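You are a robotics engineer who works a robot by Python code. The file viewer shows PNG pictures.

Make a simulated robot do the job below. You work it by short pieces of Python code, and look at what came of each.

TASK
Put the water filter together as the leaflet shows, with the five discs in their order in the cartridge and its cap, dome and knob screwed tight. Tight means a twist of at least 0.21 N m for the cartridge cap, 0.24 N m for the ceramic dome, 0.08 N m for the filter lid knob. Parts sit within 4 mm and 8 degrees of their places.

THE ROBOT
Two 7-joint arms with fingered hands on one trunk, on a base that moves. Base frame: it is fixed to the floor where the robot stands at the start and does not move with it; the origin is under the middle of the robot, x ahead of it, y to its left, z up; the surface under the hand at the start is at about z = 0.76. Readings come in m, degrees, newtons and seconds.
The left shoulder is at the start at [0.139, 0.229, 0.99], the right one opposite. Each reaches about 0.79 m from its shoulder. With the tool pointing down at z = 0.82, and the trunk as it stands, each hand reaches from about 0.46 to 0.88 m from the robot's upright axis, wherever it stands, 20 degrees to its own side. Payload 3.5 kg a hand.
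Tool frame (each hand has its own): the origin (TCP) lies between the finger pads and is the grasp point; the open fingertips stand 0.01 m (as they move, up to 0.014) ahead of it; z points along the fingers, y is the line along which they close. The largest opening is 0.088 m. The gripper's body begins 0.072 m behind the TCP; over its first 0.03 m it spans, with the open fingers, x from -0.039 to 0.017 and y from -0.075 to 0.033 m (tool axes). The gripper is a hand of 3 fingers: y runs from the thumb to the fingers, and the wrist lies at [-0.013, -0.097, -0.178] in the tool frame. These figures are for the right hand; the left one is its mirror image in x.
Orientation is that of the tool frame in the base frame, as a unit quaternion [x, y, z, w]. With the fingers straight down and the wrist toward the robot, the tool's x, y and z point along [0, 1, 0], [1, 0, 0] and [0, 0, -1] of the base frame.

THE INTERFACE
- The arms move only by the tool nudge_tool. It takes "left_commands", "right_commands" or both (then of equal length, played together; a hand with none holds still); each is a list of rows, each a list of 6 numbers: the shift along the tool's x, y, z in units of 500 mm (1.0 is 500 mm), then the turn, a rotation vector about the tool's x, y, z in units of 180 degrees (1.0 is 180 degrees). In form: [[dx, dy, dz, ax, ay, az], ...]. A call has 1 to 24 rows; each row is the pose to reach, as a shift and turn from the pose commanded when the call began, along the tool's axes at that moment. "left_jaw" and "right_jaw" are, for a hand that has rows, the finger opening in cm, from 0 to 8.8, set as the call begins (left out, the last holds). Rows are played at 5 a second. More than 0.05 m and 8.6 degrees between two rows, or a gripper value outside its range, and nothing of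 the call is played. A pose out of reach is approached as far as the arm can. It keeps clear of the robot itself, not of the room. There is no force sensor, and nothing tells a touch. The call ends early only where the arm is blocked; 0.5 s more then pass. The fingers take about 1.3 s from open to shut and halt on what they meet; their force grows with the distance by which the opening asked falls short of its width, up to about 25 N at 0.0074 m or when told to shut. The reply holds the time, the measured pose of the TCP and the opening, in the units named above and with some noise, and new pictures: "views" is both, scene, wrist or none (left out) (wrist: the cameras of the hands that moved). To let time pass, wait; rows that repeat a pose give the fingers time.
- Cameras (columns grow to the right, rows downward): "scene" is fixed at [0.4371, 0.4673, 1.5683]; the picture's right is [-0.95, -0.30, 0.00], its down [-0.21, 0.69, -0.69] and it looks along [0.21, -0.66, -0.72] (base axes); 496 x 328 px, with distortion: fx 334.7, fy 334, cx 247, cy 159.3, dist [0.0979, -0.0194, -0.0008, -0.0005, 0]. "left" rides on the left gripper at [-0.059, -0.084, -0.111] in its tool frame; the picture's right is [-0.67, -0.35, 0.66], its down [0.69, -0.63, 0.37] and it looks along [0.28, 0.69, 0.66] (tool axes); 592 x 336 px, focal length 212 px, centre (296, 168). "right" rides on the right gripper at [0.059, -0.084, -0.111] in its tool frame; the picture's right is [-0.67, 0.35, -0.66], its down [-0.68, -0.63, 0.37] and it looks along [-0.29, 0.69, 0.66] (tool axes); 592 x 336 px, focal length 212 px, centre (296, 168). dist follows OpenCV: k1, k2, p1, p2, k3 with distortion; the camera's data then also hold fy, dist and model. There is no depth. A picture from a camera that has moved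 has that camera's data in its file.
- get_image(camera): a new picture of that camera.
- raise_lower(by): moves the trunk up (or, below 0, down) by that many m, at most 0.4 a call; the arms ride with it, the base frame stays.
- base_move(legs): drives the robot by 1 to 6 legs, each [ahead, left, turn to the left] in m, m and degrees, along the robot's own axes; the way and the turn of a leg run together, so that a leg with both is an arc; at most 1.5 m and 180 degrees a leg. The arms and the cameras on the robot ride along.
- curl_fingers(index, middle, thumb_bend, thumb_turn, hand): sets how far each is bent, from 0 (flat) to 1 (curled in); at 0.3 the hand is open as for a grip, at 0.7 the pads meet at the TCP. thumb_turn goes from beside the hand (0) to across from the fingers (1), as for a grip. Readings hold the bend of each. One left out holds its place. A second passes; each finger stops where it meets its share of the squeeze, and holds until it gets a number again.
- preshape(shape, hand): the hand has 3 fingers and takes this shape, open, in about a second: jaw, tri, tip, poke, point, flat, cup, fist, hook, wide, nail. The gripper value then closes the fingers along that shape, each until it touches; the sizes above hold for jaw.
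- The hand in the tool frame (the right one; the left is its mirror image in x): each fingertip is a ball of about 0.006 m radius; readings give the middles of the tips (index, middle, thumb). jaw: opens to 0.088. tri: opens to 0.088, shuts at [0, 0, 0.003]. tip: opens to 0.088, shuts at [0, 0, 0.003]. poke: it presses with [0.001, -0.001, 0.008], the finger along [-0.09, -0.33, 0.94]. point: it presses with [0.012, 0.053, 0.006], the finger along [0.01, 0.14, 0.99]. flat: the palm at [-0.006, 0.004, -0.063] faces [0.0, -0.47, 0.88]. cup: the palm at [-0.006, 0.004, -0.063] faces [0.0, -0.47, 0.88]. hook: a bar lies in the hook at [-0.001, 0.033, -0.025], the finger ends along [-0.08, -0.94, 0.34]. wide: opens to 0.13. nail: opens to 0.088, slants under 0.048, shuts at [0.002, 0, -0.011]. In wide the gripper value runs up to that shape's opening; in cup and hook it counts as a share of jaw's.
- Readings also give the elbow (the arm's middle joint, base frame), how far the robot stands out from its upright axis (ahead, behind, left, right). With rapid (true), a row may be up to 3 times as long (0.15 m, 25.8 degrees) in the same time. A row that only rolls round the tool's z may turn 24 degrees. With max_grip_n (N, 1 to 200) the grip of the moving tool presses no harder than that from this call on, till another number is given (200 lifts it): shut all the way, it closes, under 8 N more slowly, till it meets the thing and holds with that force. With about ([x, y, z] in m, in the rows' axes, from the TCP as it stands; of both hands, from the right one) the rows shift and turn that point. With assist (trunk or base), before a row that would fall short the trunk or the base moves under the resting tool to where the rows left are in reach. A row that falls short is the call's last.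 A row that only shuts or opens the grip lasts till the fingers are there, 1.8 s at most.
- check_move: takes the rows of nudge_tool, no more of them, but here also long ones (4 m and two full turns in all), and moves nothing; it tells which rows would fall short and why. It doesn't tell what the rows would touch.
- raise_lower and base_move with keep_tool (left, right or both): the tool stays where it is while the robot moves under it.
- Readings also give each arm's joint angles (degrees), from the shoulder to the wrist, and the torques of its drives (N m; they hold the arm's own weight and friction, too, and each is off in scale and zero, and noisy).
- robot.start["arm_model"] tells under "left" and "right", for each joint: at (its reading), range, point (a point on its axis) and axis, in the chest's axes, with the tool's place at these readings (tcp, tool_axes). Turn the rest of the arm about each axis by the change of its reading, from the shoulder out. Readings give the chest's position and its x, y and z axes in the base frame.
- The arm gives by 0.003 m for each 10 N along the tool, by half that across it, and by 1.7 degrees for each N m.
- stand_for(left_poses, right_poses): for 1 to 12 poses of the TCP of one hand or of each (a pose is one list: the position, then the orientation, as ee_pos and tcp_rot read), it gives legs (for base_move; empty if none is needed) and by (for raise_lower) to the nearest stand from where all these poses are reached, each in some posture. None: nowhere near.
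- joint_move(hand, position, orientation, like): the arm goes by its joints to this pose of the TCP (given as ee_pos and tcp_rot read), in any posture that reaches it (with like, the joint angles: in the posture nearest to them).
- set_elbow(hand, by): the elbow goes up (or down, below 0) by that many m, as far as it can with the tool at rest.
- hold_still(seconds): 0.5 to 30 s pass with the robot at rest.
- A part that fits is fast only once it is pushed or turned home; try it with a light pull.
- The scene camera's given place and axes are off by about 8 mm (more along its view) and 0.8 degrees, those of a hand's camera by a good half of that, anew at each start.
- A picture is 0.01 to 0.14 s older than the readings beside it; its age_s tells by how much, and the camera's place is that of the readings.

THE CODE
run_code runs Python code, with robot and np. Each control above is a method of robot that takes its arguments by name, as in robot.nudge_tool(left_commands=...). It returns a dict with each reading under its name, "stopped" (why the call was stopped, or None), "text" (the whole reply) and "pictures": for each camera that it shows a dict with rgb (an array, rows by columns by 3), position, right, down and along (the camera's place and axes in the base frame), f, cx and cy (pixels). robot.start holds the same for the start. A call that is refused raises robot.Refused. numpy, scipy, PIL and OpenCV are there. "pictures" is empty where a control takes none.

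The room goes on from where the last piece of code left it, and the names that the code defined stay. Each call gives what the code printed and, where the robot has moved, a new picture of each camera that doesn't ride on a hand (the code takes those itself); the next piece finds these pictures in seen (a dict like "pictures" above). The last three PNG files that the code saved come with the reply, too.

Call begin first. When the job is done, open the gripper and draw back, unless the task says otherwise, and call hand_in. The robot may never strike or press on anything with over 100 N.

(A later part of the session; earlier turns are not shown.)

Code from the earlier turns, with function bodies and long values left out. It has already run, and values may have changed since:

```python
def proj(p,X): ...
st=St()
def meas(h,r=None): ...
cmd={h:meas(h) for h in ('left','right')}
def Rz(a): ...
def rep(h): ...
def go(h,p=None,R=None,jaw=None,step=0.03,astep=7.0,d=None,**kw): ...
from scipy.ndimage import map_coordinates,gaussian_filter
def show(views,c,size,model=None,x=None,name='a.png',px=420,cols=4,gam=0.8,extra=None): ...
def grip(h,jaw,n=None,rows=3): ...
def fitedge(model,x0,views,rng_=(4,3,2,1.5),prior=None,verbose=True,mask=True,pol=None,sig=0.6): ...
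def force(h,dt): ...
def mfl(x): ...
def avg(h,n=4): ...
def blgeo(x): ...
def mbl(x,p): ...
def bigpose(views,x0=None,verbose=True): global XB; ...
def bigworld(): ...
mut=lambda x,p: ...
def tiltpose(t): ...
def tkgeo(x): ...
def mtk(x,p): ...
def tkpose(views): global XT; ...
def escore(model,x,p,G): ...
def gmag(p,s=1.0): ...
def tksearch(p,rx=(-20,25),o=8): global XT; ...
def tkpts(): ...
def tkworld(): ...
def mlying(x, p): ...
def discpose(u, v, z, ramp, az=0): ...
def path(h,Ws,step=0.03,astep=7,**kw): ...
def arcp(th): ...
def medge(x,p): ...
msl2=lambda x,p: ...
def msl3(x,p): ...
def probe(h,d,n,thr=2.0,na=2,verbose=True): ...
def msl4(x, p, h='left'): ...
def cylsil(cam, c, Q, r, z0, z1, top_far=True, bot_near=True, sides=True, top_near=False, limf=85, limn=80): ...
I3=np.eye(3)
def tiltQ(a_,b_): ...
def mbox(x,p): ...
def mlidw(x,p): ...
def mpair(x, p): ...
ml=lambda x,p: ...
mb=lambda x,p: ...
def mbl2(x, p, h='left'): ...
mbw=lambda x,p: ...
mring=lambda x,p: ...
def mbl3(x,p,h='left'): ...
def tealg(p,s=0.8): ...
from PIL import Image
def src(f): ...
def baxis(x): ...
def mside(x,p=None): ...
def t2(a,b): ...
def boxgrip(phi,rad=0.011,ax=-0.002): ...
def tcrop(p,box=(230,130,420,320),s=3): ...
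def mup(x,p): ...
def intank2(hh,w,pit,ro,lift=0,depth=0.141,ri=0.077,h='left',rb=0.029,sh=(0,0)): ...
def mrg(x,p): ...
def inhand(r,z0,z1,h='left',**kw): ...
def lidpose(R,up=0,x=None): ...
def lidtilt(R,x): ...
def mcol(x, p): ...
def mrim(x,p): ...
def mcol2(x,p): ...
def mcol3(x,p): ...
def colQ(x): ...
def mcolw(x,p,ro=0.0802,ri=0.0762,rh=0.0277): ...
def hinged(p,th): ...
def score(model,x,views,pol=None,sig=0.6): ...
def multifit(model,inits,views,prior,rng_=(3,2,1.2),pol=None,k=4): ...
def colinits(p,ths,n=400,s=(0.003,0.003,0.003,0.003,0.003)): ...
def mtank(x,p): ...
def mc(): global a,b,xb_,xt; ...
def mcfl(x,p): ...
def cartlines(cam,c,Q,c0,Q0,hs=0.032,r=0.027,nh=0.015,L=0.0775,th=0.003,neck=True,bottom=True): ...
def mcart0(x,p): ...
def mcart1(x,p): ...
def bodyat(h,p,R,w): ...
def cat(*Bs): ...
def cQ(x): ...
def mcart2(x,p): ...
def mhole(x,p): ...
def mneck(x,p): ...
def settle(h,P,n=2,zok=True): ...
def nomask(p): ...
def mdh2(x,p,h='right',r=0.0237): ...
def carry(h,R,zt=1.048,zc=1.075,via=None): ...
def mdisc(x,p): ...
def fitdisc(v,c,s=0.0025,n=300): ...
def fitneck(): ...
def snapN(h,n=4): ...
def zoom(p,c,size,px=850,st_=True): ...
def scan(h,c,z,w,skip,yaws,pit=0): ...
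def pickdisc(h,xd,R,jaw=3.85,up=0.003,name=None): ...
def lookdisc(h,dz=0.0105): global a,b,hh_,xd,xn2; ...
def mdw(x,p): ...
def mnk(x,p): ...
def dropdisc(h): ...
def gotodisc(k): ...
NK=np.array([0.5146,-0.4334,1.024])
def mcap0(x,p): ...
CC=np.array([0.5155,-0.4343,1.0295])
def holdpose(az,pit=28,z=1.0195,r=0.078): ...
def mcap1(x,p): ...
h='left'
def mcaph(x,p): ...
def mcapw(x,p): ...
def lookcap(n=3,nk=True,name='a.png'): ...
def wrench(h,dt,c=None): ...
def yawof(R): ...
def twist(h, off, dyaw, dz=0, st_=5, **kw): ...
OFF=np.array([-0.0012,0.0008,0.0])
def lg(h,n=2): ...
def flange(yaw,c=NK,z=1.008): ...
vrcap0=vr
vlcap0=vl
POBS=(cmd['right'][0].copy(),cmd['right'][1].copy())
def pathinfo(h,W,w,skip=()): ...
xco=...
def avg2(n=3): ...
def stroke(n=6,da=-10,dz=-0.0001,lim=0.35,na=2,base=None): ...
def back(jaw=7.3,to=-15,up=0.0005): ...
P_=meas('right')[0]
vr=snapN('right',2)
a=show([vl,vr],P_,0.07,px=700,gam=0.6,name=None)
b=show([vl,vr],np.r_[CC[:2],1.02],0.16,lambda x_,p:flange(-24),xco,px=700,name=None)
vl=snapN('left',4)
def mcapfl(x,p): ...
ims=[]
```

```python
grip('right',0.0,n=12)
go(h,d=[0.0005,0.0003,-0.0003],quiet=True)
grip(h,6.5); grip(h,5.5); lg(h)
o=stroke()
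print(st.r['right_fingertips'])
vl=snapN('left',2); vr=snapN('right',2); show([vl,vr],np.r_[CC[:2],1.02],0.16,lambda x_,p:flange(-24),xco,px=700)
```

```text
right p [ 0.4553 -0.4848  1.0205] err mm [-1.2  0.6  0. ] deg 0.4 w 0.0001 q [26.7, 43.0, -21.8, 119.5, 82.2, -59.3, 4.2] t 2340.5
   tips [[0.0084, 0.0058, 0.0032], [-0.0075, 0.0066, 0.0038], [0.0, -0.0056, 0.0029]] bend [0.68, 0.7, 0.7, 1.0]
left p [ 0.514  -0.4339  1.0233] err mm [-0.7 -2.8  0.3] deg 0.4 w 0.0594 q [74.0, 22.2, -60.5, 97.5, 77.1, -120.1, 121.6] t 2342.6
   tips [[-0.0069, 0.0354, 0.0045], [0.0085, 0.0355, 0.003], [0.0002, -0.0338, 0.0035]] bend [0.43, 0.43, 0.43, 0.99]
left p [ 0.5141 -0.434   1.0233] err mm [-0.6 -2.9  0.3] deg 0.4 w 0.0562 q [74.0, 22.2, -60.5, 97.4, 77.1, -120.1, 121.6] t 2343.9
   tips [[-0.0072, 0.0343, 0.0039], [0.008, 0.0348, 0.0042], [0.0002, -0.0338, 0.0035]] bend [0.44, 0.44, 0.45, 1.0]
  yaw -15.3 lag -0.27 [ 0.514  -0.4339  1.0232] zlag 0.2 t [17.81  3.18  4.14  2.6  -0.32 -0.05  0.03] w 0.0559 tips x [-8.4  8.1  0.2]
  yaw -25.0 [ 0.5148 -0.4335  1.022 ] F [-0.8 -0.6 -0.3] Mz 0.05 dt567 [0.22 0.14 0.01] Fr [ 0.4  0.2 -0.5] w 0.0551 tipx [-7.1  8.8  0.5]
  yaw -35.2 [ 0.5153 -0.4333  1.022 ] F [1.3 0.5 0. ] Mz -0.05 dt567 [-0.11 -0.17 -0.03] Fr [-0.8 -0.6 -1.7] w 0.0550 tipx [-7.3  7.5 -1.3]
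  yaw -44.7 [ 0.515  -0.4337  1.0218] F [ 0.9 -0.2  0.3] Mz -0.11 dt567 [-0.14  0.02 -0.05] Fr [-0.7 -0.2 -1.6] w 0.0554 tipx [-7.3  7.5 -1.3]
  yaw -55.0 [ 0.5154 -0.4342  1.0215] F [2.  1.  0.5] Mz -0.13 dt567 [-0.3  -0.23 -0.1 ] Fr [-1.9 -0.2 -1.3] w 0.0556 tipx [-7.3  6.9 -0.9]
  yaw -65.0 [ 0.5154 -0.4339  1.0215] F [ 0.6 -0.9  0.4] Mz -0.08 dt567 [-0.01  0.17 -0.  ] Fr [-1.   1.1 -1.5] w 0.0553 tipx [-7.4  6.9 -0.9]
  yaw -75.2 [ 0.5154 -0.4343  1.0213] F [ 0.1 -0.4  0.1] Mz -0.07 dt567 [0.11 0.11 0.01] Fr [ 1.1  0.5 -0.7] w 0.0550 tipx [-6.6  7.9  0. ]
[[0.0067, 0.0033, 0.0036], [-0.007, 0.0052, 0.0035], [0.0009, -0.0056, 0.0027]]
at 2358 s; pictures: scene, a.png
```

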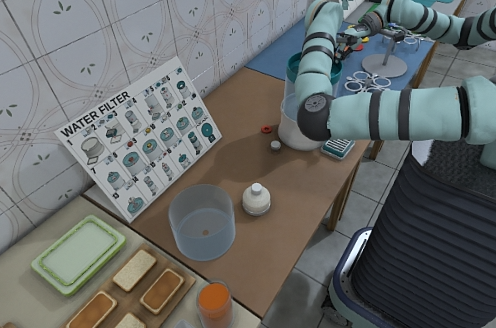

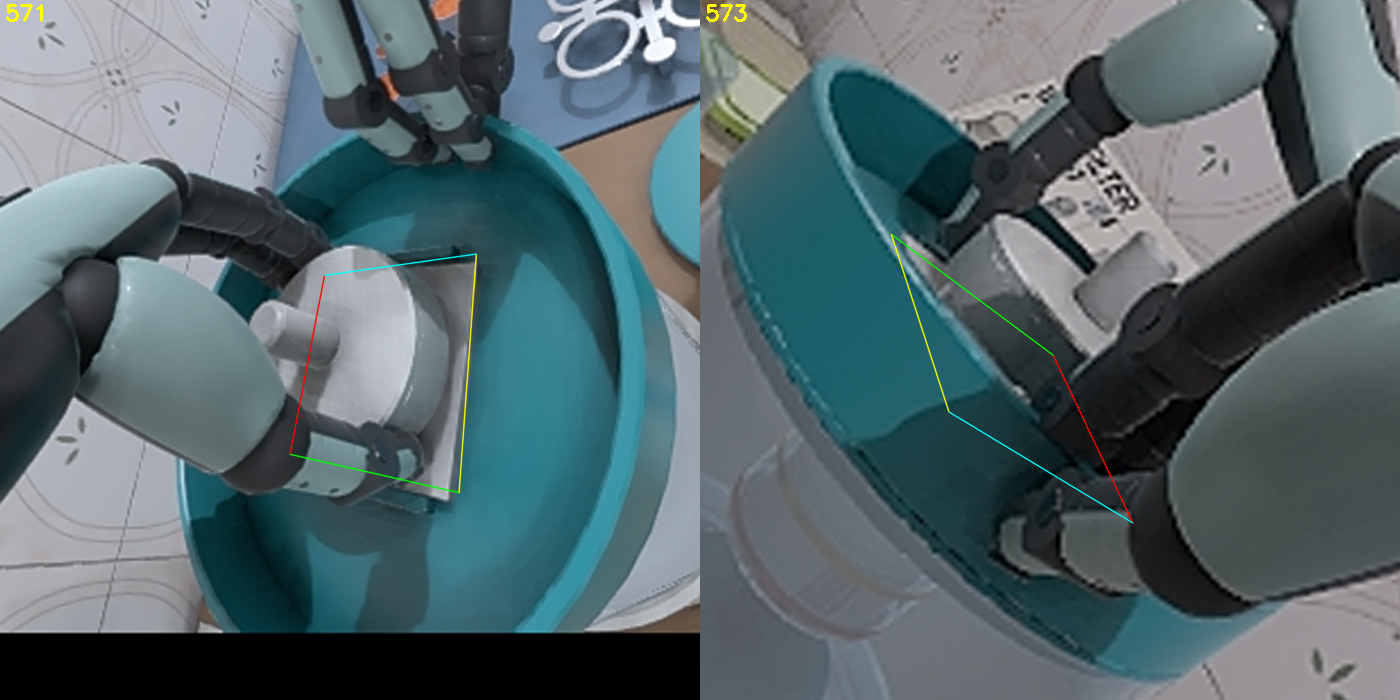

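```python
back()
go(h,d=[0.0,0.0,0.0],quiet=True)
grip(h,6.3); grip(h,5.0); lg(h)
print(st.r['left_fingertips'])
o=stroke(n=3)
print(st.r['right_fingertips'],st.r['left_fingertips'])
vl=snapN('left',2); vr=snapN('right',2); show([vl,vr],np.r_[CC[:2],1.02],0.12,lambda x_,p:flange(-24),xco,px=700)
```

```text
left p [ 0.5153 -0.4345  1.0211] err mm [-0.8 -3.1 -1.3] deg 0.4 w 0.0737 q [67.5, 30.2, -51.6, 94.3, 85.8, -81.1, 35.0] t 2359.3
   tips [[-0.007, 0.042, 0.0024], [0.0073, 0.042, 0.0039], [-0.0002, -0.0433, 0.0033]] bend [0.37, 0.37, 0.37, 0.98]
  yaw -15.1 lag -0.11 [ 0.5136 -0.4335  1.022 ] zlag -0.9 t [17.92  4.1   4.2   2.09 -0.47 -0.1  -0.  ] w 0.0737 tips x [-7.   7.3 -0.2]
left p [ 0.5138 -0.4335  1.0217] err mm [-0.9 -2.4 -1.2] deg 0.2 w 0.0597 q [74.9, 22.6, -61.5, 97.3, 77.6, -119.2, 122.1] t 2364.4
   tips [[-0.0076, 0.0363, 0.0035], [0.0073, 0.0372, 0.0032], [0.0005, -0.0369, 0.0017]] bend [0.42, 0.42, 0.44, 0.99]
left p [ 0.5138 -0.4336  1.0219] err mm [-0.9 -2.5 -1. ] deg 0.1 w 0.0553 q [74.9, 22.6, -61.5, 97.2, 77.7, -119.2, 122.1] t 2365.7
   tips [[-0.0083, 0.0343, 0.0036], [0.0069, 0.0349, 0.0033], [-0.0007, -0.0342, 0.003]] bend [0.44, 0.44, 0.47, 0.99]
  yaw -15.1 lag -0.11 [ 0.5138 -0.4336  1.0218] zlag -1.1 t [17.82  4.04  4.07  2.57 -0.39 -0.22  0.02] w 0.0546 tips x [-7.   6.9 -0.7]
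[[-0.007, 0.0334, 0.0033], [0.0069, 0.0349, 0.0033], [-0.0007, -0.0342, 0.003]]
  yaw -24.7 [ 0.5144 -0.4344  1.0221] F [2.  0.1 0.5] Mz -0.02 dt567 [-0.31 -0.29 -0.07] Fr [-0.2 -0.8 -1.5] w 0.0560 tipx [-7.   6.9 -0.8]
  yaw -35.0 [ 0.5142 -0.434   1.0217] F [ 2.2  2.4 -1.7] Mz -0.15 dt567 [ 0.01 -0.34 -0.08] Fr [-1.3 -0.5 -0.6] w 0.0556 tipx [-7.6  6.4 -0.2]
  yaw -45.0 [ 0.5145 -0.4344  1.0219] F [1.7 0.7 0.6] Mz -0.18 dt567 [-0.29 -0.12 -0.1 ] Fr [-0.4 -0.9 -0.6] w 0.0552 tipx [-7.   6.6 -0.3]
[[0.0084, 0.004, 0.0029], [-0.0089, 0.0059, 0.0028], [0.0, -0.0046, 0.0034]] [[-0.007, 0.0344, 0.003], [0.0066, 0.0346, 0.0032], [-0.0003, -0.0352, 0.003]]
at 2375 s; pictures: scene, a.png
```

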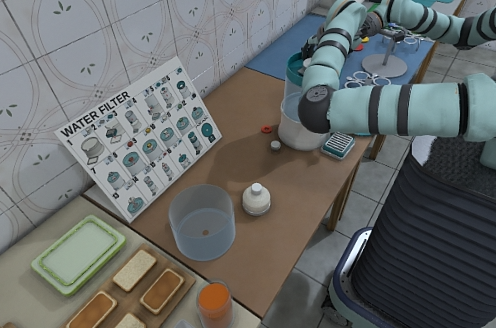

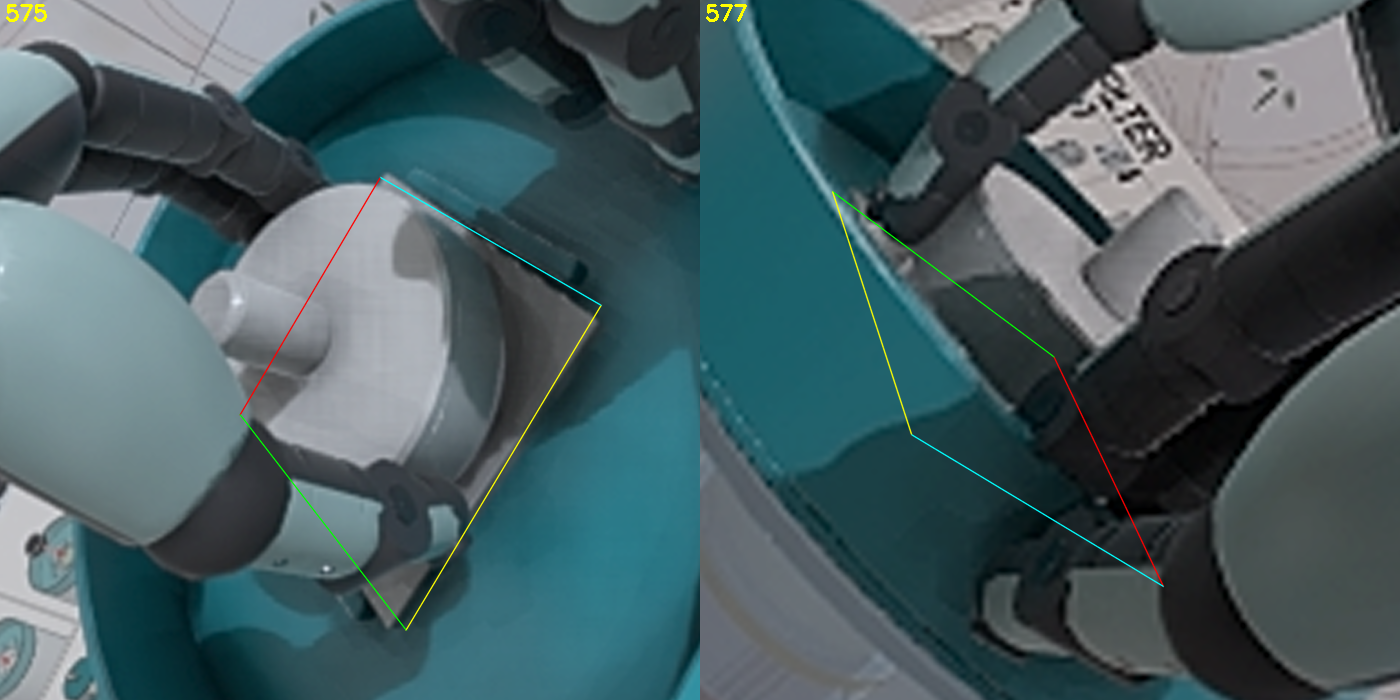

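```python
o=stroke(n=5,da=-6,dz=-0.00005,na=3,lim=0.4)
print(st.r['right_fingertips'],st.r['left_fingertips'])
vl=snapN('left',2); vr=snapN('right',2); show([vl,vr],np.r_[CC[:2],1.02],0.16,lambda x_,p:flange(-24),xco,px=700)
```

```text
yaw -50.8 [ 0.5155 -0.434   1.0227] F [ 2.   3.2 -1. ] Mz -0.15 dt567 [-0.15 -0.54 -0.13] Fr [-1.2 -1.2 -0.6] w 0.0549 tipx [-7.9  5.4 -0.9]
  yaw -57.0 [ 0.5153 -0.4342  1.023 ] F [0.5 1.  0.4] Mz -0.16 dt567 [ 0.01 -0.05 -0.09] Fr [-0.6 -1.  -1. ] w 0.0511 tipx [-7.4  6.6  0. ]
  yaw -62.6 [ 0.5156 -0.4341  1.0227] F [ 3.8  2.2 -1. ] Mz -0.20 dt567 [-0.45 -0.63 -0.18] Fr [-1.3 -2.6 -1.9] w 0.0507 tipx [-7.8  6.9 -0.3]
  yaw -68.9 [ 0.5157 -0.4343  1.0224] F [ 3.   1.9 -0.4] Mz -0.12 dt567 [-0.37 -0.45 -0.1 ] Fr [-1.4 -2.4 -1.9] w 0.0511 tipx [-7.   6.6 -0.4]
  yaw -75.1 [ 0.5153 -0.4337  1.0223] F [2.1 1.5 1.3] Mz -0.06 dt567 [-0.4 -0.2 -0.1] Fr [-1.4 -1.7 -1.9] w 0.0515 tipx [-7.   7.8  0.4]
[[0.0075, 0.0041, 0.0037], [-0.0084, 0.005, 0.0035], [-0.0006, -0.004, 0.0034]] [[-0.007, 0.0312, 0.0033], [0.0078, 0.0322, 0.0032], [0.0005, -0.0328, 0.0016]]
at 2389 s; pictures: scene, a.png
```

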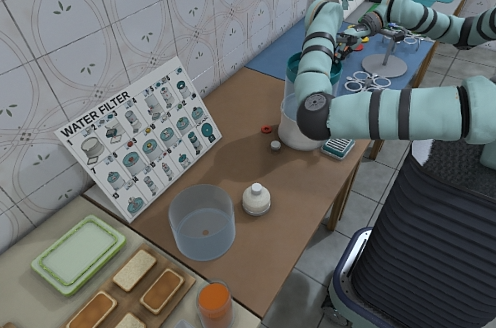

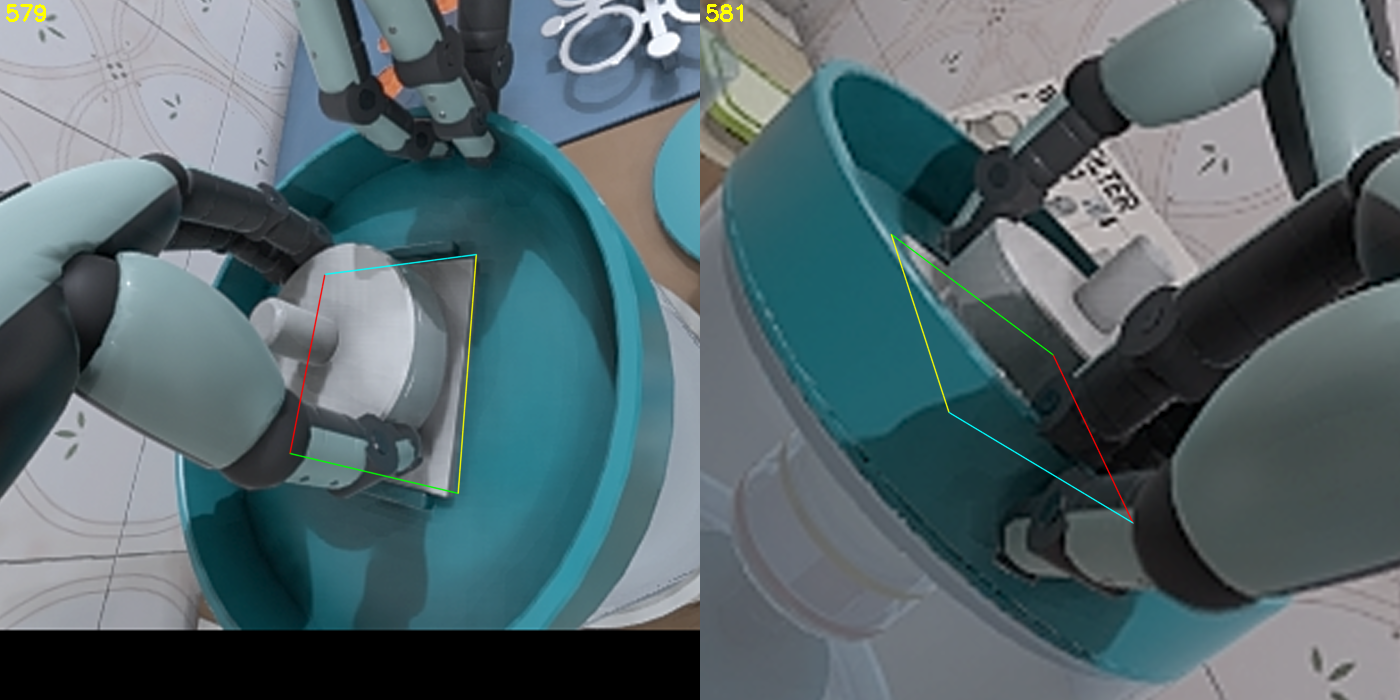

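```python
grip('right',1.6)
back(up=0.004)
vl=snapN('left',3); vr=snapN('right',3)
xx=multifit(mcapfl,[np.array([0.5148+a,-0.434+b,z,g,0]) for a in (-0.002,0,0.002) for b in (-0.002,0,0.002) for z,g in ((1.0335,0.024),(1.031,0.021))],[vl],prior=[0.005,0.005,0.005,0.005,0.004])
P_,R_=vl['T']['left']; tips=[P_+R_@t for t in vl['tips']['left']]; print(np.round(tips,4))
def balls(p,tips,r=0.006):
    L=[]
    for t in tips:
        d=t-p['position']; d/=np.linalg.norm(d); a=np.cross(d,[0,0,1.]); a/=np.linalg.norm(a); b=np.cross(d,a); th=np.linspace(0,2*np.pi,30)
        L.append(t+r*(np.cos(th)[:,None]*a+np.sin(th)[:,None]*b))
    return L
show([vl,vr],xx[:3]-[0,0,0.008],0.11,lambda x_,p:mcapfl(x_,p)+balls(p,tips),xx,px=800,gam=0.6)
```

```text
right p [ 0.4545 -0.4834  1.0196] err mm [-2.   2.  -0.9] deg 0.3 w 0.0169 q [26.6, 43.0, -21.7, 119.4, 82.4, -58.9, 3.6] t 2391.2
   tips [[0.0073, 0.0138, 0.0035], [-0.0065, 0.0136, 0.0035], [-0.0006, -0.015, 0.0014]] bend [0.62, 0.63, 0.62, 1.0]
left p [ 0.5135 -0.4343  1.0221] err mm [-2.6 -2.9 -0.2] deg 0.1 w 0.0723 q [68.0, 30.6, -52.4, 94.3, 85.9, -80.3, 35.2] t 2393.0
   tips [[-0.0075, 0.0423, 0.0029], [0.0066, 0.0425, 0.0024], [0.0004, -0.0434, 0.0022]] bend [0.37, 0.37, 0.37, 0.98]
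  yaw -15.3 lag -0.28 [ 0.5138 -0.4337  1.0268] zlag 0.5 t [17.52  4.17  3.9   2.08 -0.48 -0.18  0.  ] w 0.0723 tips x [-7.5  6.6  0.4]
best [ 0.5166 -0.4346  1.0322  0.026   0.0002] [0.0601 0.0607 0.0608 0.06  ]
[[ 0.5525 -0.4521  1.0241]
 [ 0.5564 -0.4385  1.0246]
 [ 0.4719 -0.4219  1.0244]]
at 2400 s; pictures: scene, a.png
```

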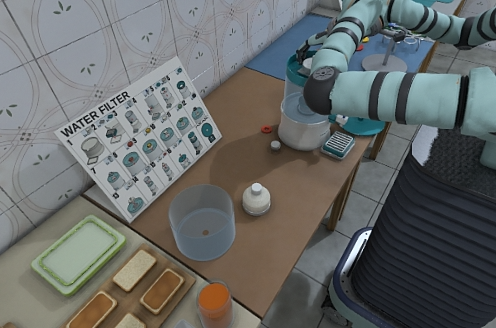

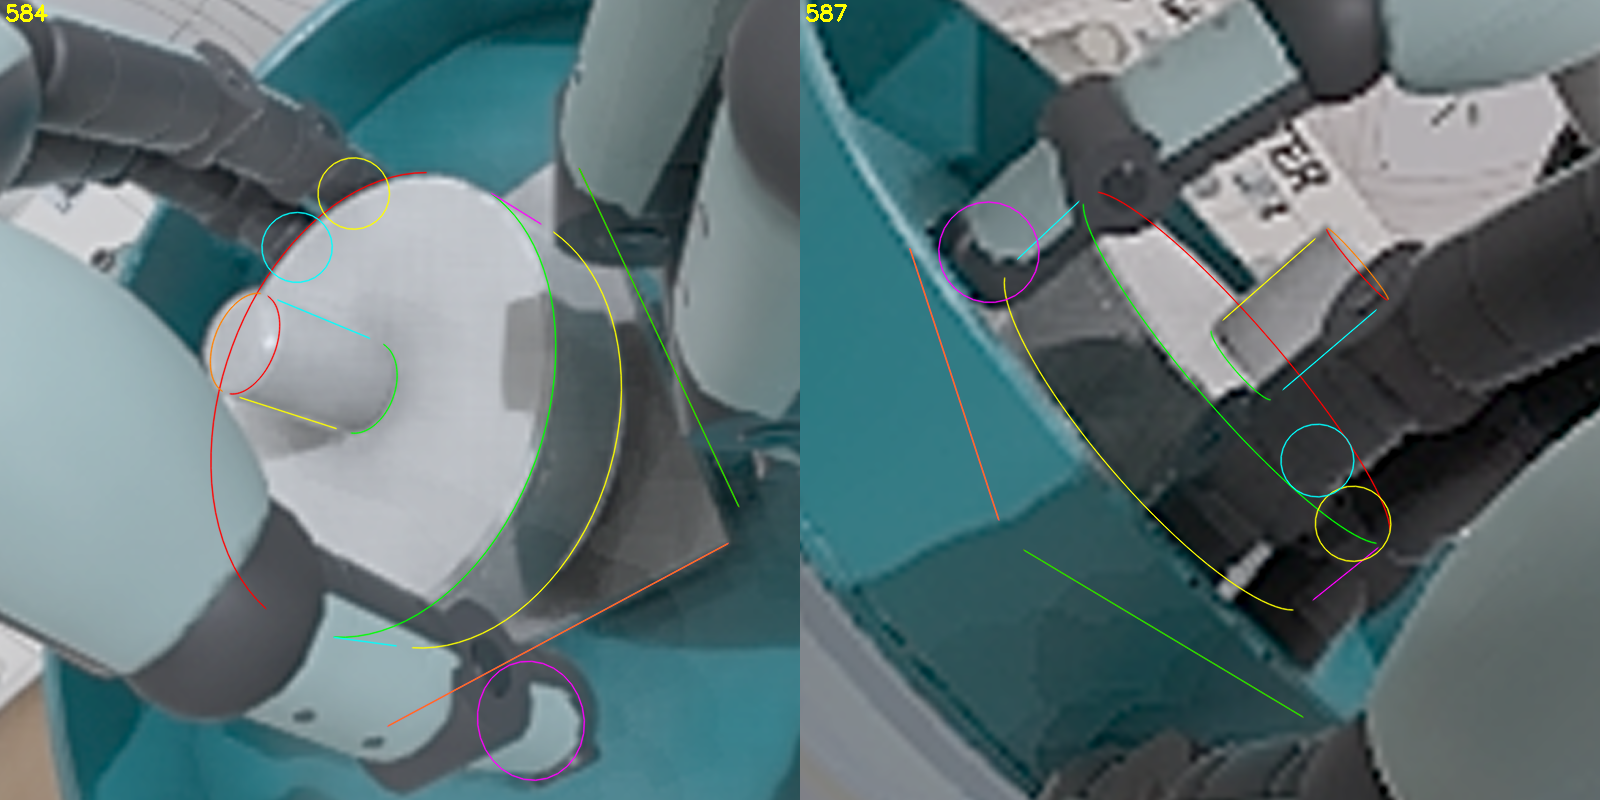

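```python
go(h,d=[0.001,0,0.0],quiet=True)
grip('right',0.0,n=12)
grip(h,6.3); grip(h,5.2); lg(h)
print(st.r['left_fingertips'])
o=stroke(n=6,da=-8,dz=0,na=2,lim=0.38)
print(st.r['right_fingertips'],st.r['left_fingertips'])
vl=snapN('left',2); vr=snapN('right',2); show([vl,vr],np.r_[CC[:2],1.02],0.16,lambda x_,p:flange(-24),xco,px=700)
```

```text
right p [ 0.455  -0.4847  1.0204] err mm [-1.5  0.7 -0.1] deg 0.4 w 0.0013 q [26.7, 43.1, -21.7, 119.5, 82.4, -59.1, 3.8] t 2402.1
   tips [[0.0077, 0.0048, 0.0039], [-0.0063, 0.005, 0.0035], [0.0001, -0.0077, 0.0021]] bend [0.7, 0.7, 0.68, 1.0]
left p [ 0.5141 -0.4324  1.025 ] err mm [-1.6 -1.3 -1.3] deg 0.4 w 0.0649 q [75.7, 23.1, -62.0, 97.5, 78.2, -118.6, 121.9] t 2403.4
   tips [[-0.0072, 0.0379, 0.0034], [0.007, 0.0386, 0.0036], [0.0, -0.0377, 0.0031]] bend [0.41, 0.41, 0.4, 0.99]
left p [ 0.5141 -0.4325  1.0246] err mm [-1.6 -1.4 -1.7] deg 0.4 w 0.0541 q [75.7, 23.1, -62.0, 97.4, 78.2, -118.6, 121.9] t 2404.9
   tips [[-0.0061, 0.0341, 0.0033], [0.0068, 0.0343, 0.0035], [0.0, -0.0345, 0.0029]] bend [0.44, 0.44, 0.47, 0.99]
  yaw -15.3 lag -0.28 [ 0.5141 -0.4325  1.0248] zlag -1.6 t [18.37  4.06  4.26  2.46 -0.5  -0.12  0.02] w 0.0565 tips x [-6.4  6.8  0. ]
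[[-0.0064, 0.0352, 0.0031], [0.0068, 0.0343, 0.0035], [0.0, -0.0345, 0.0029]]
  yaw -23.0 [ 0.5138 -0.4323  1.0249] F [-0.1 -0.2  0.4] Mz -0.05 dt567 [ 0.12  0.06 -0.05] Fr [ 0.3 -1.1 -1. ] w 0.0543 tipx [-7.5  7.1 -0.3]
  yaw -30.9 [ 0.5162 -0.4328  1.0259] F [0.  0.  0.6] Mz -0.02 dt567 [ 0.08  0.03 -0.01] Fr [-0.  -0.9 -1.5] w 0.0532 tipx [-7.3  6.8  0. ]
  yaw -38.8 [ 0.5163 -0.4334  1.0259] F [-0.5 -2.   0.8] Mz -0.04 dt567 [0.11 0.44 0.08] Fr [ 0.8  0.2 -1.5] w 0.0532 tipx [-7.3  6.8  0. ]
  yaw -47.1 [ 0.517  -0.4335  1.026 ] F [ 1.2 -0.1  1.4] Mz -0.00 dt567 [-0.22  0.04  0.06] Fr [ 0.5  0.  -1.7] w 0.0533 tipx [-7.3  6.8  0. ]
  yaw -54.8 [ 0.5166 -0.4332  1.026 ] F [0.3 0.5 1. ] Mz -0.11 dt567 [ 0.05 -0.09 -0.08] Fr [ 0.7 -1.2 -2.1] w 0.0541 tipx [-6.9  6.7  0.9]
  yaw -62.8 [ 0.5167 -0.4332  1.026 ] F [-0.4  1.2  1.6] Mz -0.10 dt567 [ 0.11 -0.01 -0.05] Fr [ 0.  -1.2 -2. ] w 0.0538 tipx [-6.8  7.1 -0.3]
[[0.0071, 0.0041, 0.0029], [-0.0079, 0.0054, 0.0027], [-0.0014, -0.0068, 0.0024]] [[-0.0067, 0.0332, 0.0031], [0.0071, 0.0327, 0.0033], [-0.0003, -0.0335, 0.003]]
at 2419 s; pictures: scene, a.png
```

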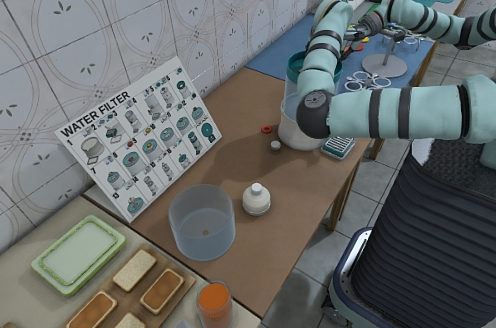

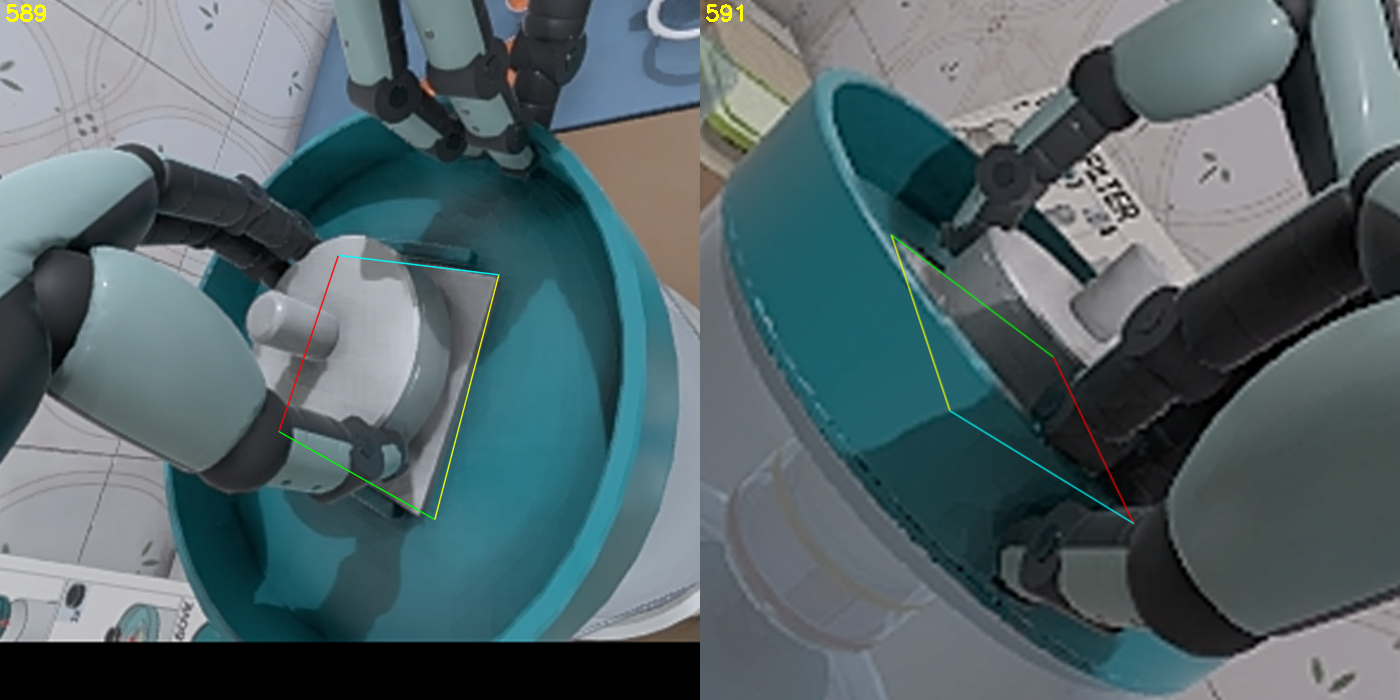

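```python
grip('right',3.0,n=200)
back(up=0.0)
W=[(cmd['right'][0]+[0,0,0.027],cmd['right'][1]),holdpose(-140,z=1.05,r=0.11),holdpose(-135,z=1.05,r=0.16),POBS]
pathinfo('right',W,0.03)
print(path('right',W,step=0.02,astep=6))
vr=snapN('right',4); c=np.r_[NK[:2],1.03]
Image.fromarray(np.hstack([show([q],c,0.10,name=None,px=800) for q in (vrcap0,vr)])).save('a.png')
```

```text
right p [ 0.4548 -0.4848  1.0205] err mm [-1.7  0.6  0. ] deg 0.4 w 0.0305 q [26.6, 43.1, -21.7, 119.5, 82.5, -58.9, 3.6] t 2420.7
   tips [[0.0072, 0.0211, 0.0026], [-0.0077, 0.0203, 0.0036], [0.0006, -0.0218, 0.0019]] bend [0.56, 0.57, 0.56, 1.0]
left p [ 0.5154 -0.4322  1.0254] err mm [-1.5 -1.  -0.9] deg 0.4 w 0.0742 q [68.8, 31.0, -54.1, 98.2, 78.8, -84.1, 53.5] t 2422.3
   tips [[-0.0072, 0.0429, 0.0032], [0.0073, 0.0422, 0.0027], [0.0007, -0.0432, 0.0029]] bend [0.37, 0.37, 0.36, 0.98]
  yaw -15.1 lag -0.11 [ 0.5152 -0.4316  1.0259] zlag -0.5 t [17.7   4.23  3.92  2.09 -0.52 -0.16 -0.02] w 0.0742 tips x [-7.2  7.3  0.7]
   [ 0.457 -0.485  1.047] clear (9, 'lower', 'tip') arm (125, 'pole') gap 25 e 0.0001 [ 30.  45. -21. 120.  85. -61.   7.]
   [ 0.431 -0.505  1.05 ] clear (18, 'lower', 'tip') arm (127, 'pole') gap 22 e 0.0002 [ 26.  49. -17. 123.  89. -60.   5.]
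   [ 0.402 -0.547  1.05 ] clear (27, 'lower', 'tip') arm (138, 'pole') gap 30 e 0.0000 [ 20.  55. -10. 121. 108. -61. -11.]
   [ 0.593 -0.58   1.005] clear (27, 'lower', 'tip') arm (114, 'pole') gap 64 e 0.0037 [  70.   25.  -22.   14.  144. -101.  -39.]
right p [ 0.5936 -0.5813  1.0054] err mm [ 0.9 -1.6  0. ] deg 0.1 w 0.0306 q [72.7, 24.1, -18.4, 8.9, 141.9, -103.3, -40.2] t 2429.3
True
at 2431 s; pictures: scene, a.png
```

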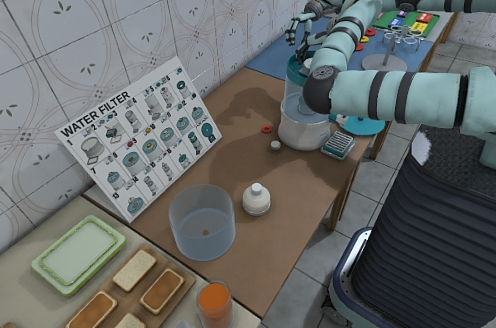

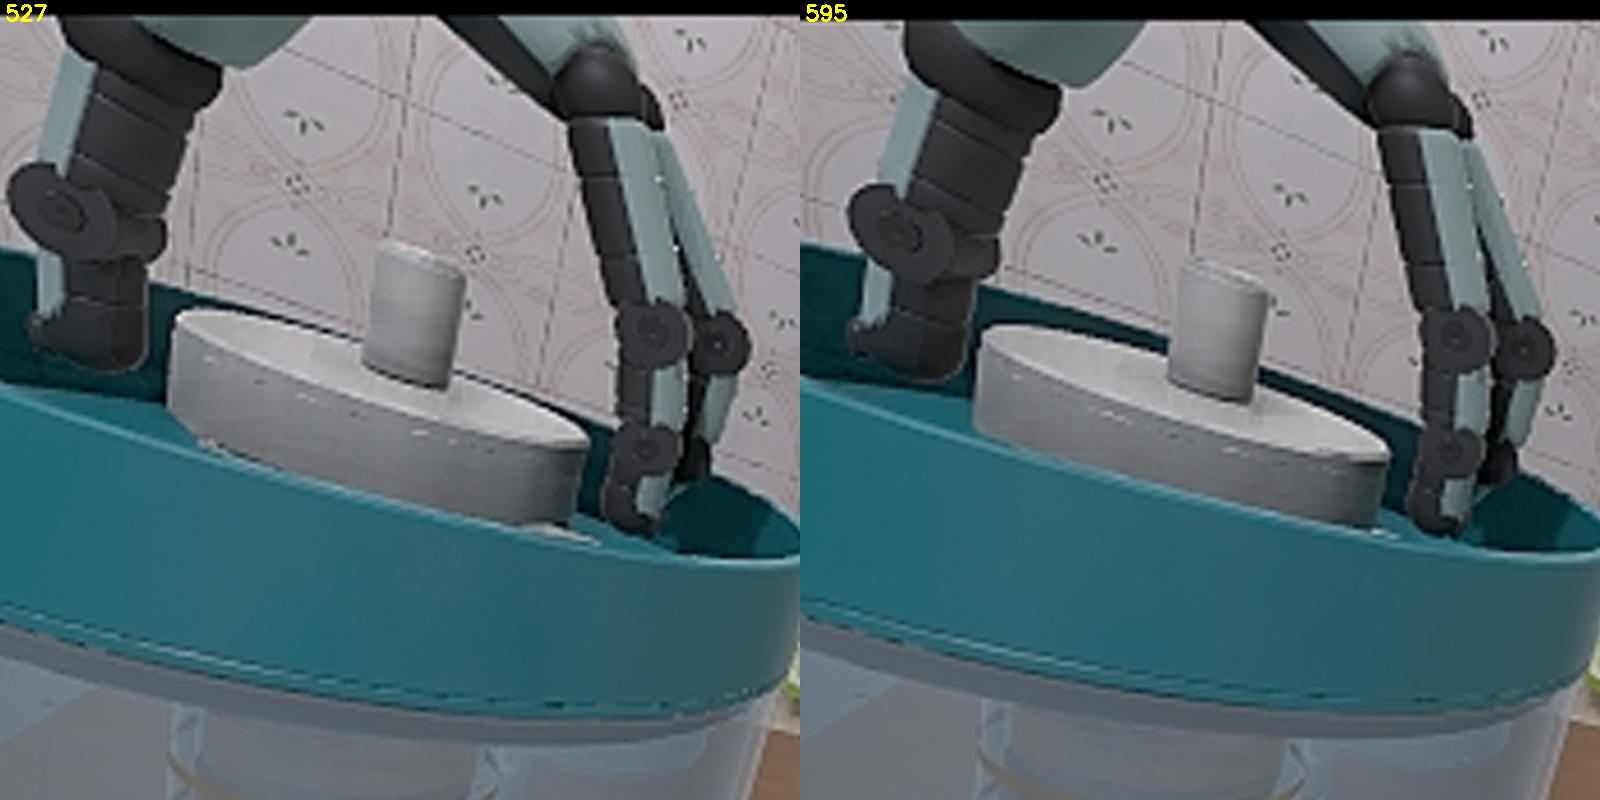

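```python
go(h,d=[0,-0.0008,0],quiet=True)
grip(h,6.3); grip(h,5.2); lg(h)
VL=[snapN('left',4)]; VR=[snapN('right',4)]
for i in range(3):
    twist(h,OFF,-4,0); VL.append(snapN('left',4)); VR.append(snapN('right',4)); print(st.r['left_grip_width'],st.r['left_joint torques'][4:])
def enh(im,g=3.0):
    a=im.astype(float); b=gaussian_filter(a,(14,14,0)); return np.clip(128+(a-b)*g,0,255).astype(np.uint8)
Image.fromarray(np.vstack([np.hstack([enh(tcrop(q,(300,150,360,270),6)) for q in VL])])).save('a.png')
u=proj(VR[0],np.r_[NK[:2],1.026])[0].round().astype(int); bx2=(u[0]-70,u[1]-35,u[0]+70,u[1]+35)
Image.fromarray(np.vstack([np.hstack([tcrop(q,bx2,5) for q in VR[i:i+2]]) for i in (0,2)])).save('b.png')
```

```text
left p [ 0.5149 -0.4343  1.0263] err mm [-0.8 -2.4 -0. ] deg 0.3 w 0.0622 q [76.0, 23.1, -62.4, 97.5, 78.2, -118.5, 122.5] t 2433.2
   tips [[-0.0072, 0.037, 0.0035], [0.0072, 0.0373, 0.0024], [0.0, -0.0392, 0.0024]] bend [0.41, 0.42, 0.42, 0.99]
left p [ 0.515  -0.4341  1.0264] err mm [-0.7 -2.2  0.1] deg 0.3 w 0.056 q [76.0, 23.1, -62.4, 97.4, 78.2, -118.6, 122.5] t 2434.7
   tips [[-0.008, 0.0341, 0.0042], [0.0067, 0.0335, 0.0033], [0.0005, -0.0352, 0.0027]] bend [0.44, 0.44, 0.46, 0.99]
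  yaw -15.1 lag -0.11 [ 0.515  -0.4342  1.0263] zlag -0.1 t [18.88  2.76  4.12  2.4  -0.48 -0.02  0.05] w 0.0553 tips x [-8.3  6.7  0.5]
0.0561 [-0.56, -0.12, -0.03]
0.0573 [-0.52, 0.04, 0.08]
0.0562 [-0.46, -0.13, -0.07]
at 2454 s; pictures: scene, a.png, b.png
```

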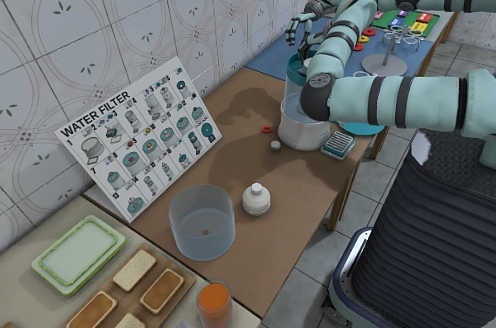

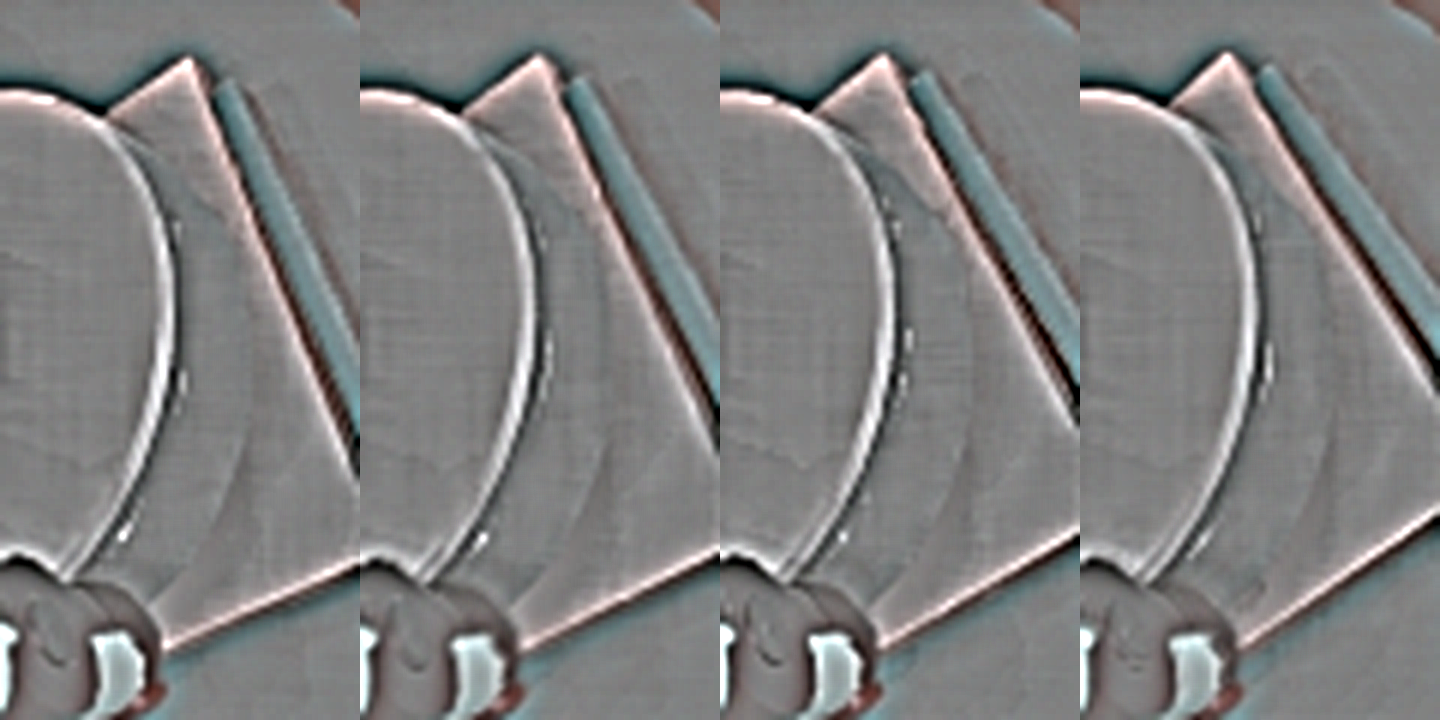

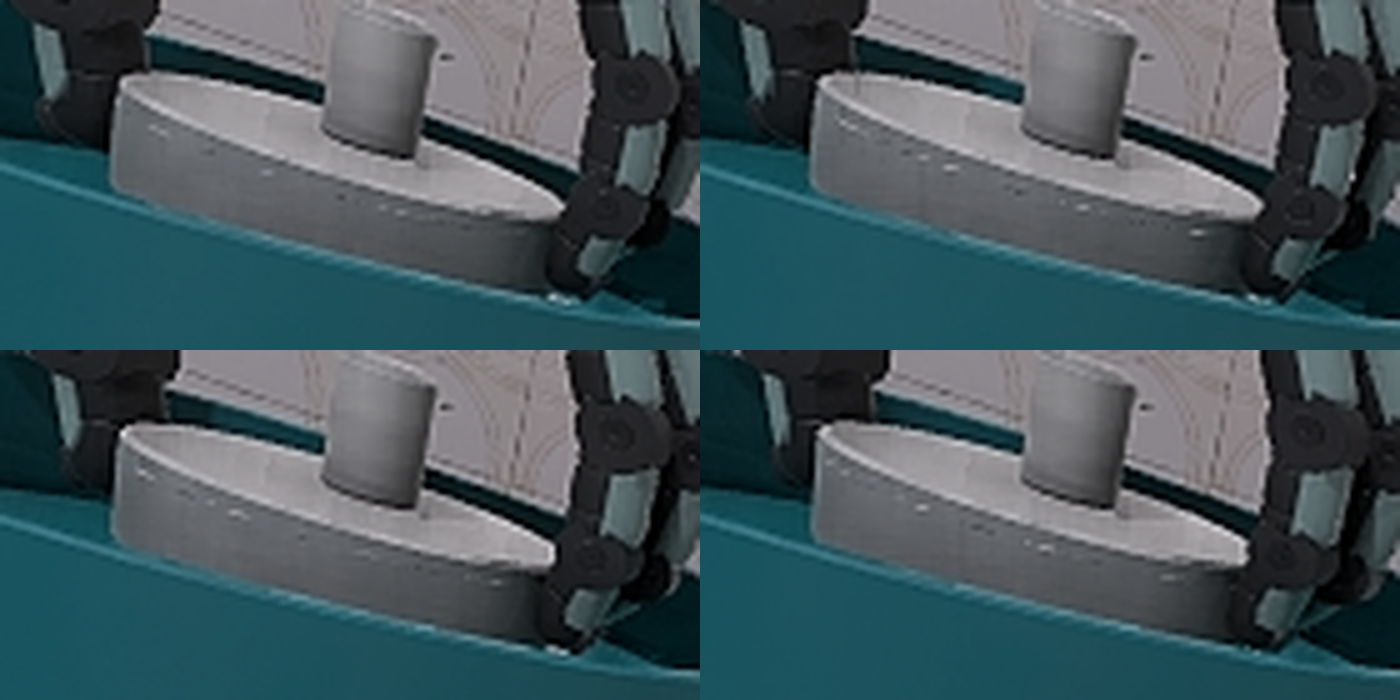

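```python
def mfl(x,p):
    cam=p['position']; t=np.linspace(-0.92,0.92,24); L=[]; ref=getattr(mfl,'xref',None); ref=x if ref is None else ref
    for k in range(4):
        n0=Rz(ref[2]*1000+90*k)@np.array([1,0,0.])
        if n0[:2]@(cam[:2]-ref[:2])/np.linalg.norm(cam[:2]-ref[:2])<0.05: continue
        n=Rz(x[2]*1000+90*k)@np.array([1,0,0.]); e=np.cross([0,0,1.],n); L.append(np.r_[x[:2],1.008]+0.033*(n[None]+t[:,None]*e[None]))
    return L
def flyaw(x0,n=1,v=None):
    v=snapN('left',n) if v is None else v
    inits=sorted([x0+[a,b,c] for a in (-0.0015,0,0.0015) for b in (-0.0015,0,0.0015) for c in (-0.006,-0.003,0,0.003)],key=lambda x:-score(mfl,x,[v],None))
    return fitedge(mfl,inits[0],[v],rng_=(2,1.2),prior=[0.003,0.003,0.01],verbose=False),v
xf=np.array([0.5155,-0.434,-0.025]); ims=[]
for q in VL: xf,_=flyaw(xf,v=q); print(xf.round(4))
for i in range(6):
    o=stroke(n=1,da=-8,dz=-0.00005,na=2); xf,v=flyaw(xf); print('      flange',xf.round(4))
    if abs(o[0][5])>0.2 or xf[2]<-0.029: break
vr=snapN('right',3)
Image.fromarray(np.hstack([show([v],np.r_[NK[:2],1.015],0.11,mfl,xf,px=700,name=None),show([vr],c,0.10,name=None,px=700)])).save('a.png')
```

```text
[ 0.5158 -0.4357 -0.0273]
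[ 0.5148 -0.4361 -0.0281]
[ 0.5151 -0.4353 -0.0289]
[ 0.5146 -0.4372 -0.0295]
  yaw -34.8 [ 0.5166 -0.4332  1.0249] F [ 0.5 -1.6  0.5] Mz -0.06 dt567 [-0.05  0.22  0.02] Fr [-5.2  0.2  3.2] w 0.0562 tipx [-6.4  6.9  0.8]
      flange [ 0.5155 -0.4349 -0.0314]
at 2458 s; pictures: scene, a.png
```

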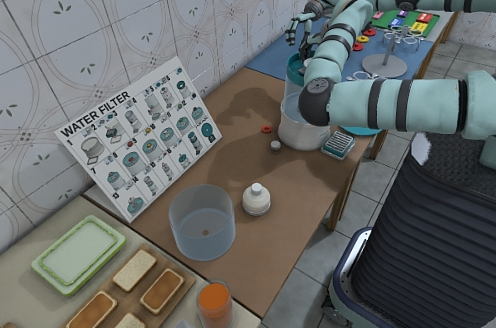

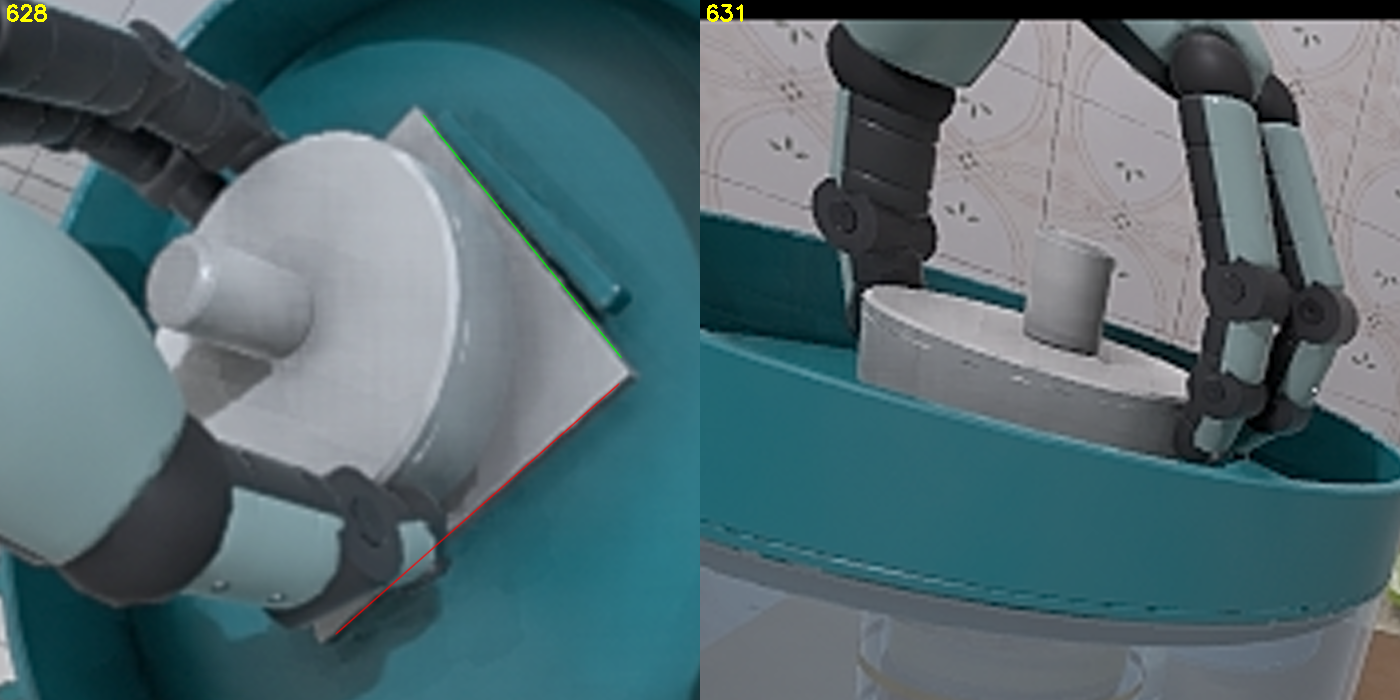

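```python
back(up=0.0)
PH,RH=holdpose(-142); PH=PH+[0.0008,-0.0010,0.001]
W=[holdpose(-135,z=1.05,r=0.16),holdpose(-142,z=1.05,r=0.11),(PH+[0,0,0.027],RH)]
pathinfo('right',W+[(PH,RH)],0.03)
print(path('right',W,step=0.02,astep=6))
go('right',PH,RH,step=0.006)
p0r,t0r,_=avg('right',3); print(p0r)
grip('right',1.4); grip('right',0.0,n=12); p,t,w=avg('right',2); print(force('right',t-t0r).round(1),w,p)
vl=snapN('left',2); vr=snapN('right',2); show([vl,vr],np.r_[CC[:2],1.02],0.16,lambda x_,p:flange(-31),xco,px=700)
```

```text
left p [ 0.5163 -0.4334  1.0254] err mm [ 0.1 -1.6 -0.9] deg 0.3 w 0.0731 q [72.6, 27.3, -59.1, 100.2, 73.3, -102.5, 94.6] t 2459.4
   tips [[-0.0084, 0.0412, 0.0042], [0.0072, 0.0422, 0.0031], [0.0, -0.0429, 0.0018]] bend [0.37, 0.37, 0.37, 0.98]
  yaw -14.9 lag 0.14 [ 0.5162 -0.4333  1.0252] zlag -1.1 t [17.9   4.58  4.14  2.09 -0.46 -0.14 -0.03] w 0.0731 tips x [-7.7  7.2  0. ]
   [ 0.402 -0.547  1.05 ] clear (27, 'lower', 'tip') arm (162, 'pole') gap 61 e 0.1825 [  74.   28.   -5.    2.  148. -140.  -38.]
   [ 0.429 -0.502  1.05 ] clear (23, 'lower', 'tip') arm (171, 'pole') gap 21 e 0.1964 [  77.   22.   -9.    2.  140. -125.  -41.]
   [ 0.455 -0.483  1.047] clear (11, 'lower', 'tip') arm (151, 'lower') gap 19 e 0.1936 [  79.   19.  -11.    2.  135. -117.  -43.]
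   [ 0.455 -0.483  1.02 ] clear (9, 'lower', 'tip') arm (136, 'lower') gap 25 e 0.1835 [  75.   18.  -10.    2.  135. -114.  -49.]
right p [ 0.4523 -0.4822  1.0469] err mm [-2.5  1.1 -0.6] deg 0.2 w 0.0306 q [28.2, 42.5, -19.4, 123.0, 80.5, -64.3, 12.0] t 2465.2
True
right p [ 0.4528 -0.4831  1.0201] err mm [-2.   0.2 -0.4] deg 0.2 w 0.0306 q [25.0, 40.2, -19.9, 121.1, 78.9, -62.1, 6.9] t 2466.5
[ 0.4527 -0.4832  1.0204]
right p [ 0.4527 -0.4832  1.0204] err mm [-2.1  0.1 -0.1] deg 0.2 w 0.0133 q [25.0, 40.2, -19.9, 121.1, 78.8, -62.2, 7.0] t 2469.5
   tips [[0.0071, 0.0126, 0.0035], [-0.0076, 0.0127, 0.0036], [0.0001, -0.0128, 0.0025]] bend [0.64, 0.64, 0.64, 1.0]
right p [ 0.4526 -0.4836  1.0197] err mm [-2.2 -0.3 -0.8] deg 0.2 w 0.0009 q [25.0, 40.3, -19.9, 121.1, 78.9, -62.2, 6.9] t 2471.2
   tips [[0.0067, 0.0047, 0.0027], [-0.0073, 0.0049, 0.0034], [0.0002, -0.0069, 0.002]] bend [0.7, 0.7, 0.69, 1.0]
[0.3 0.4 1.9] 0.0008 [ 0.4526 -0.4836  1.0197]
at 2474 s; pictures: scene, a.png
```

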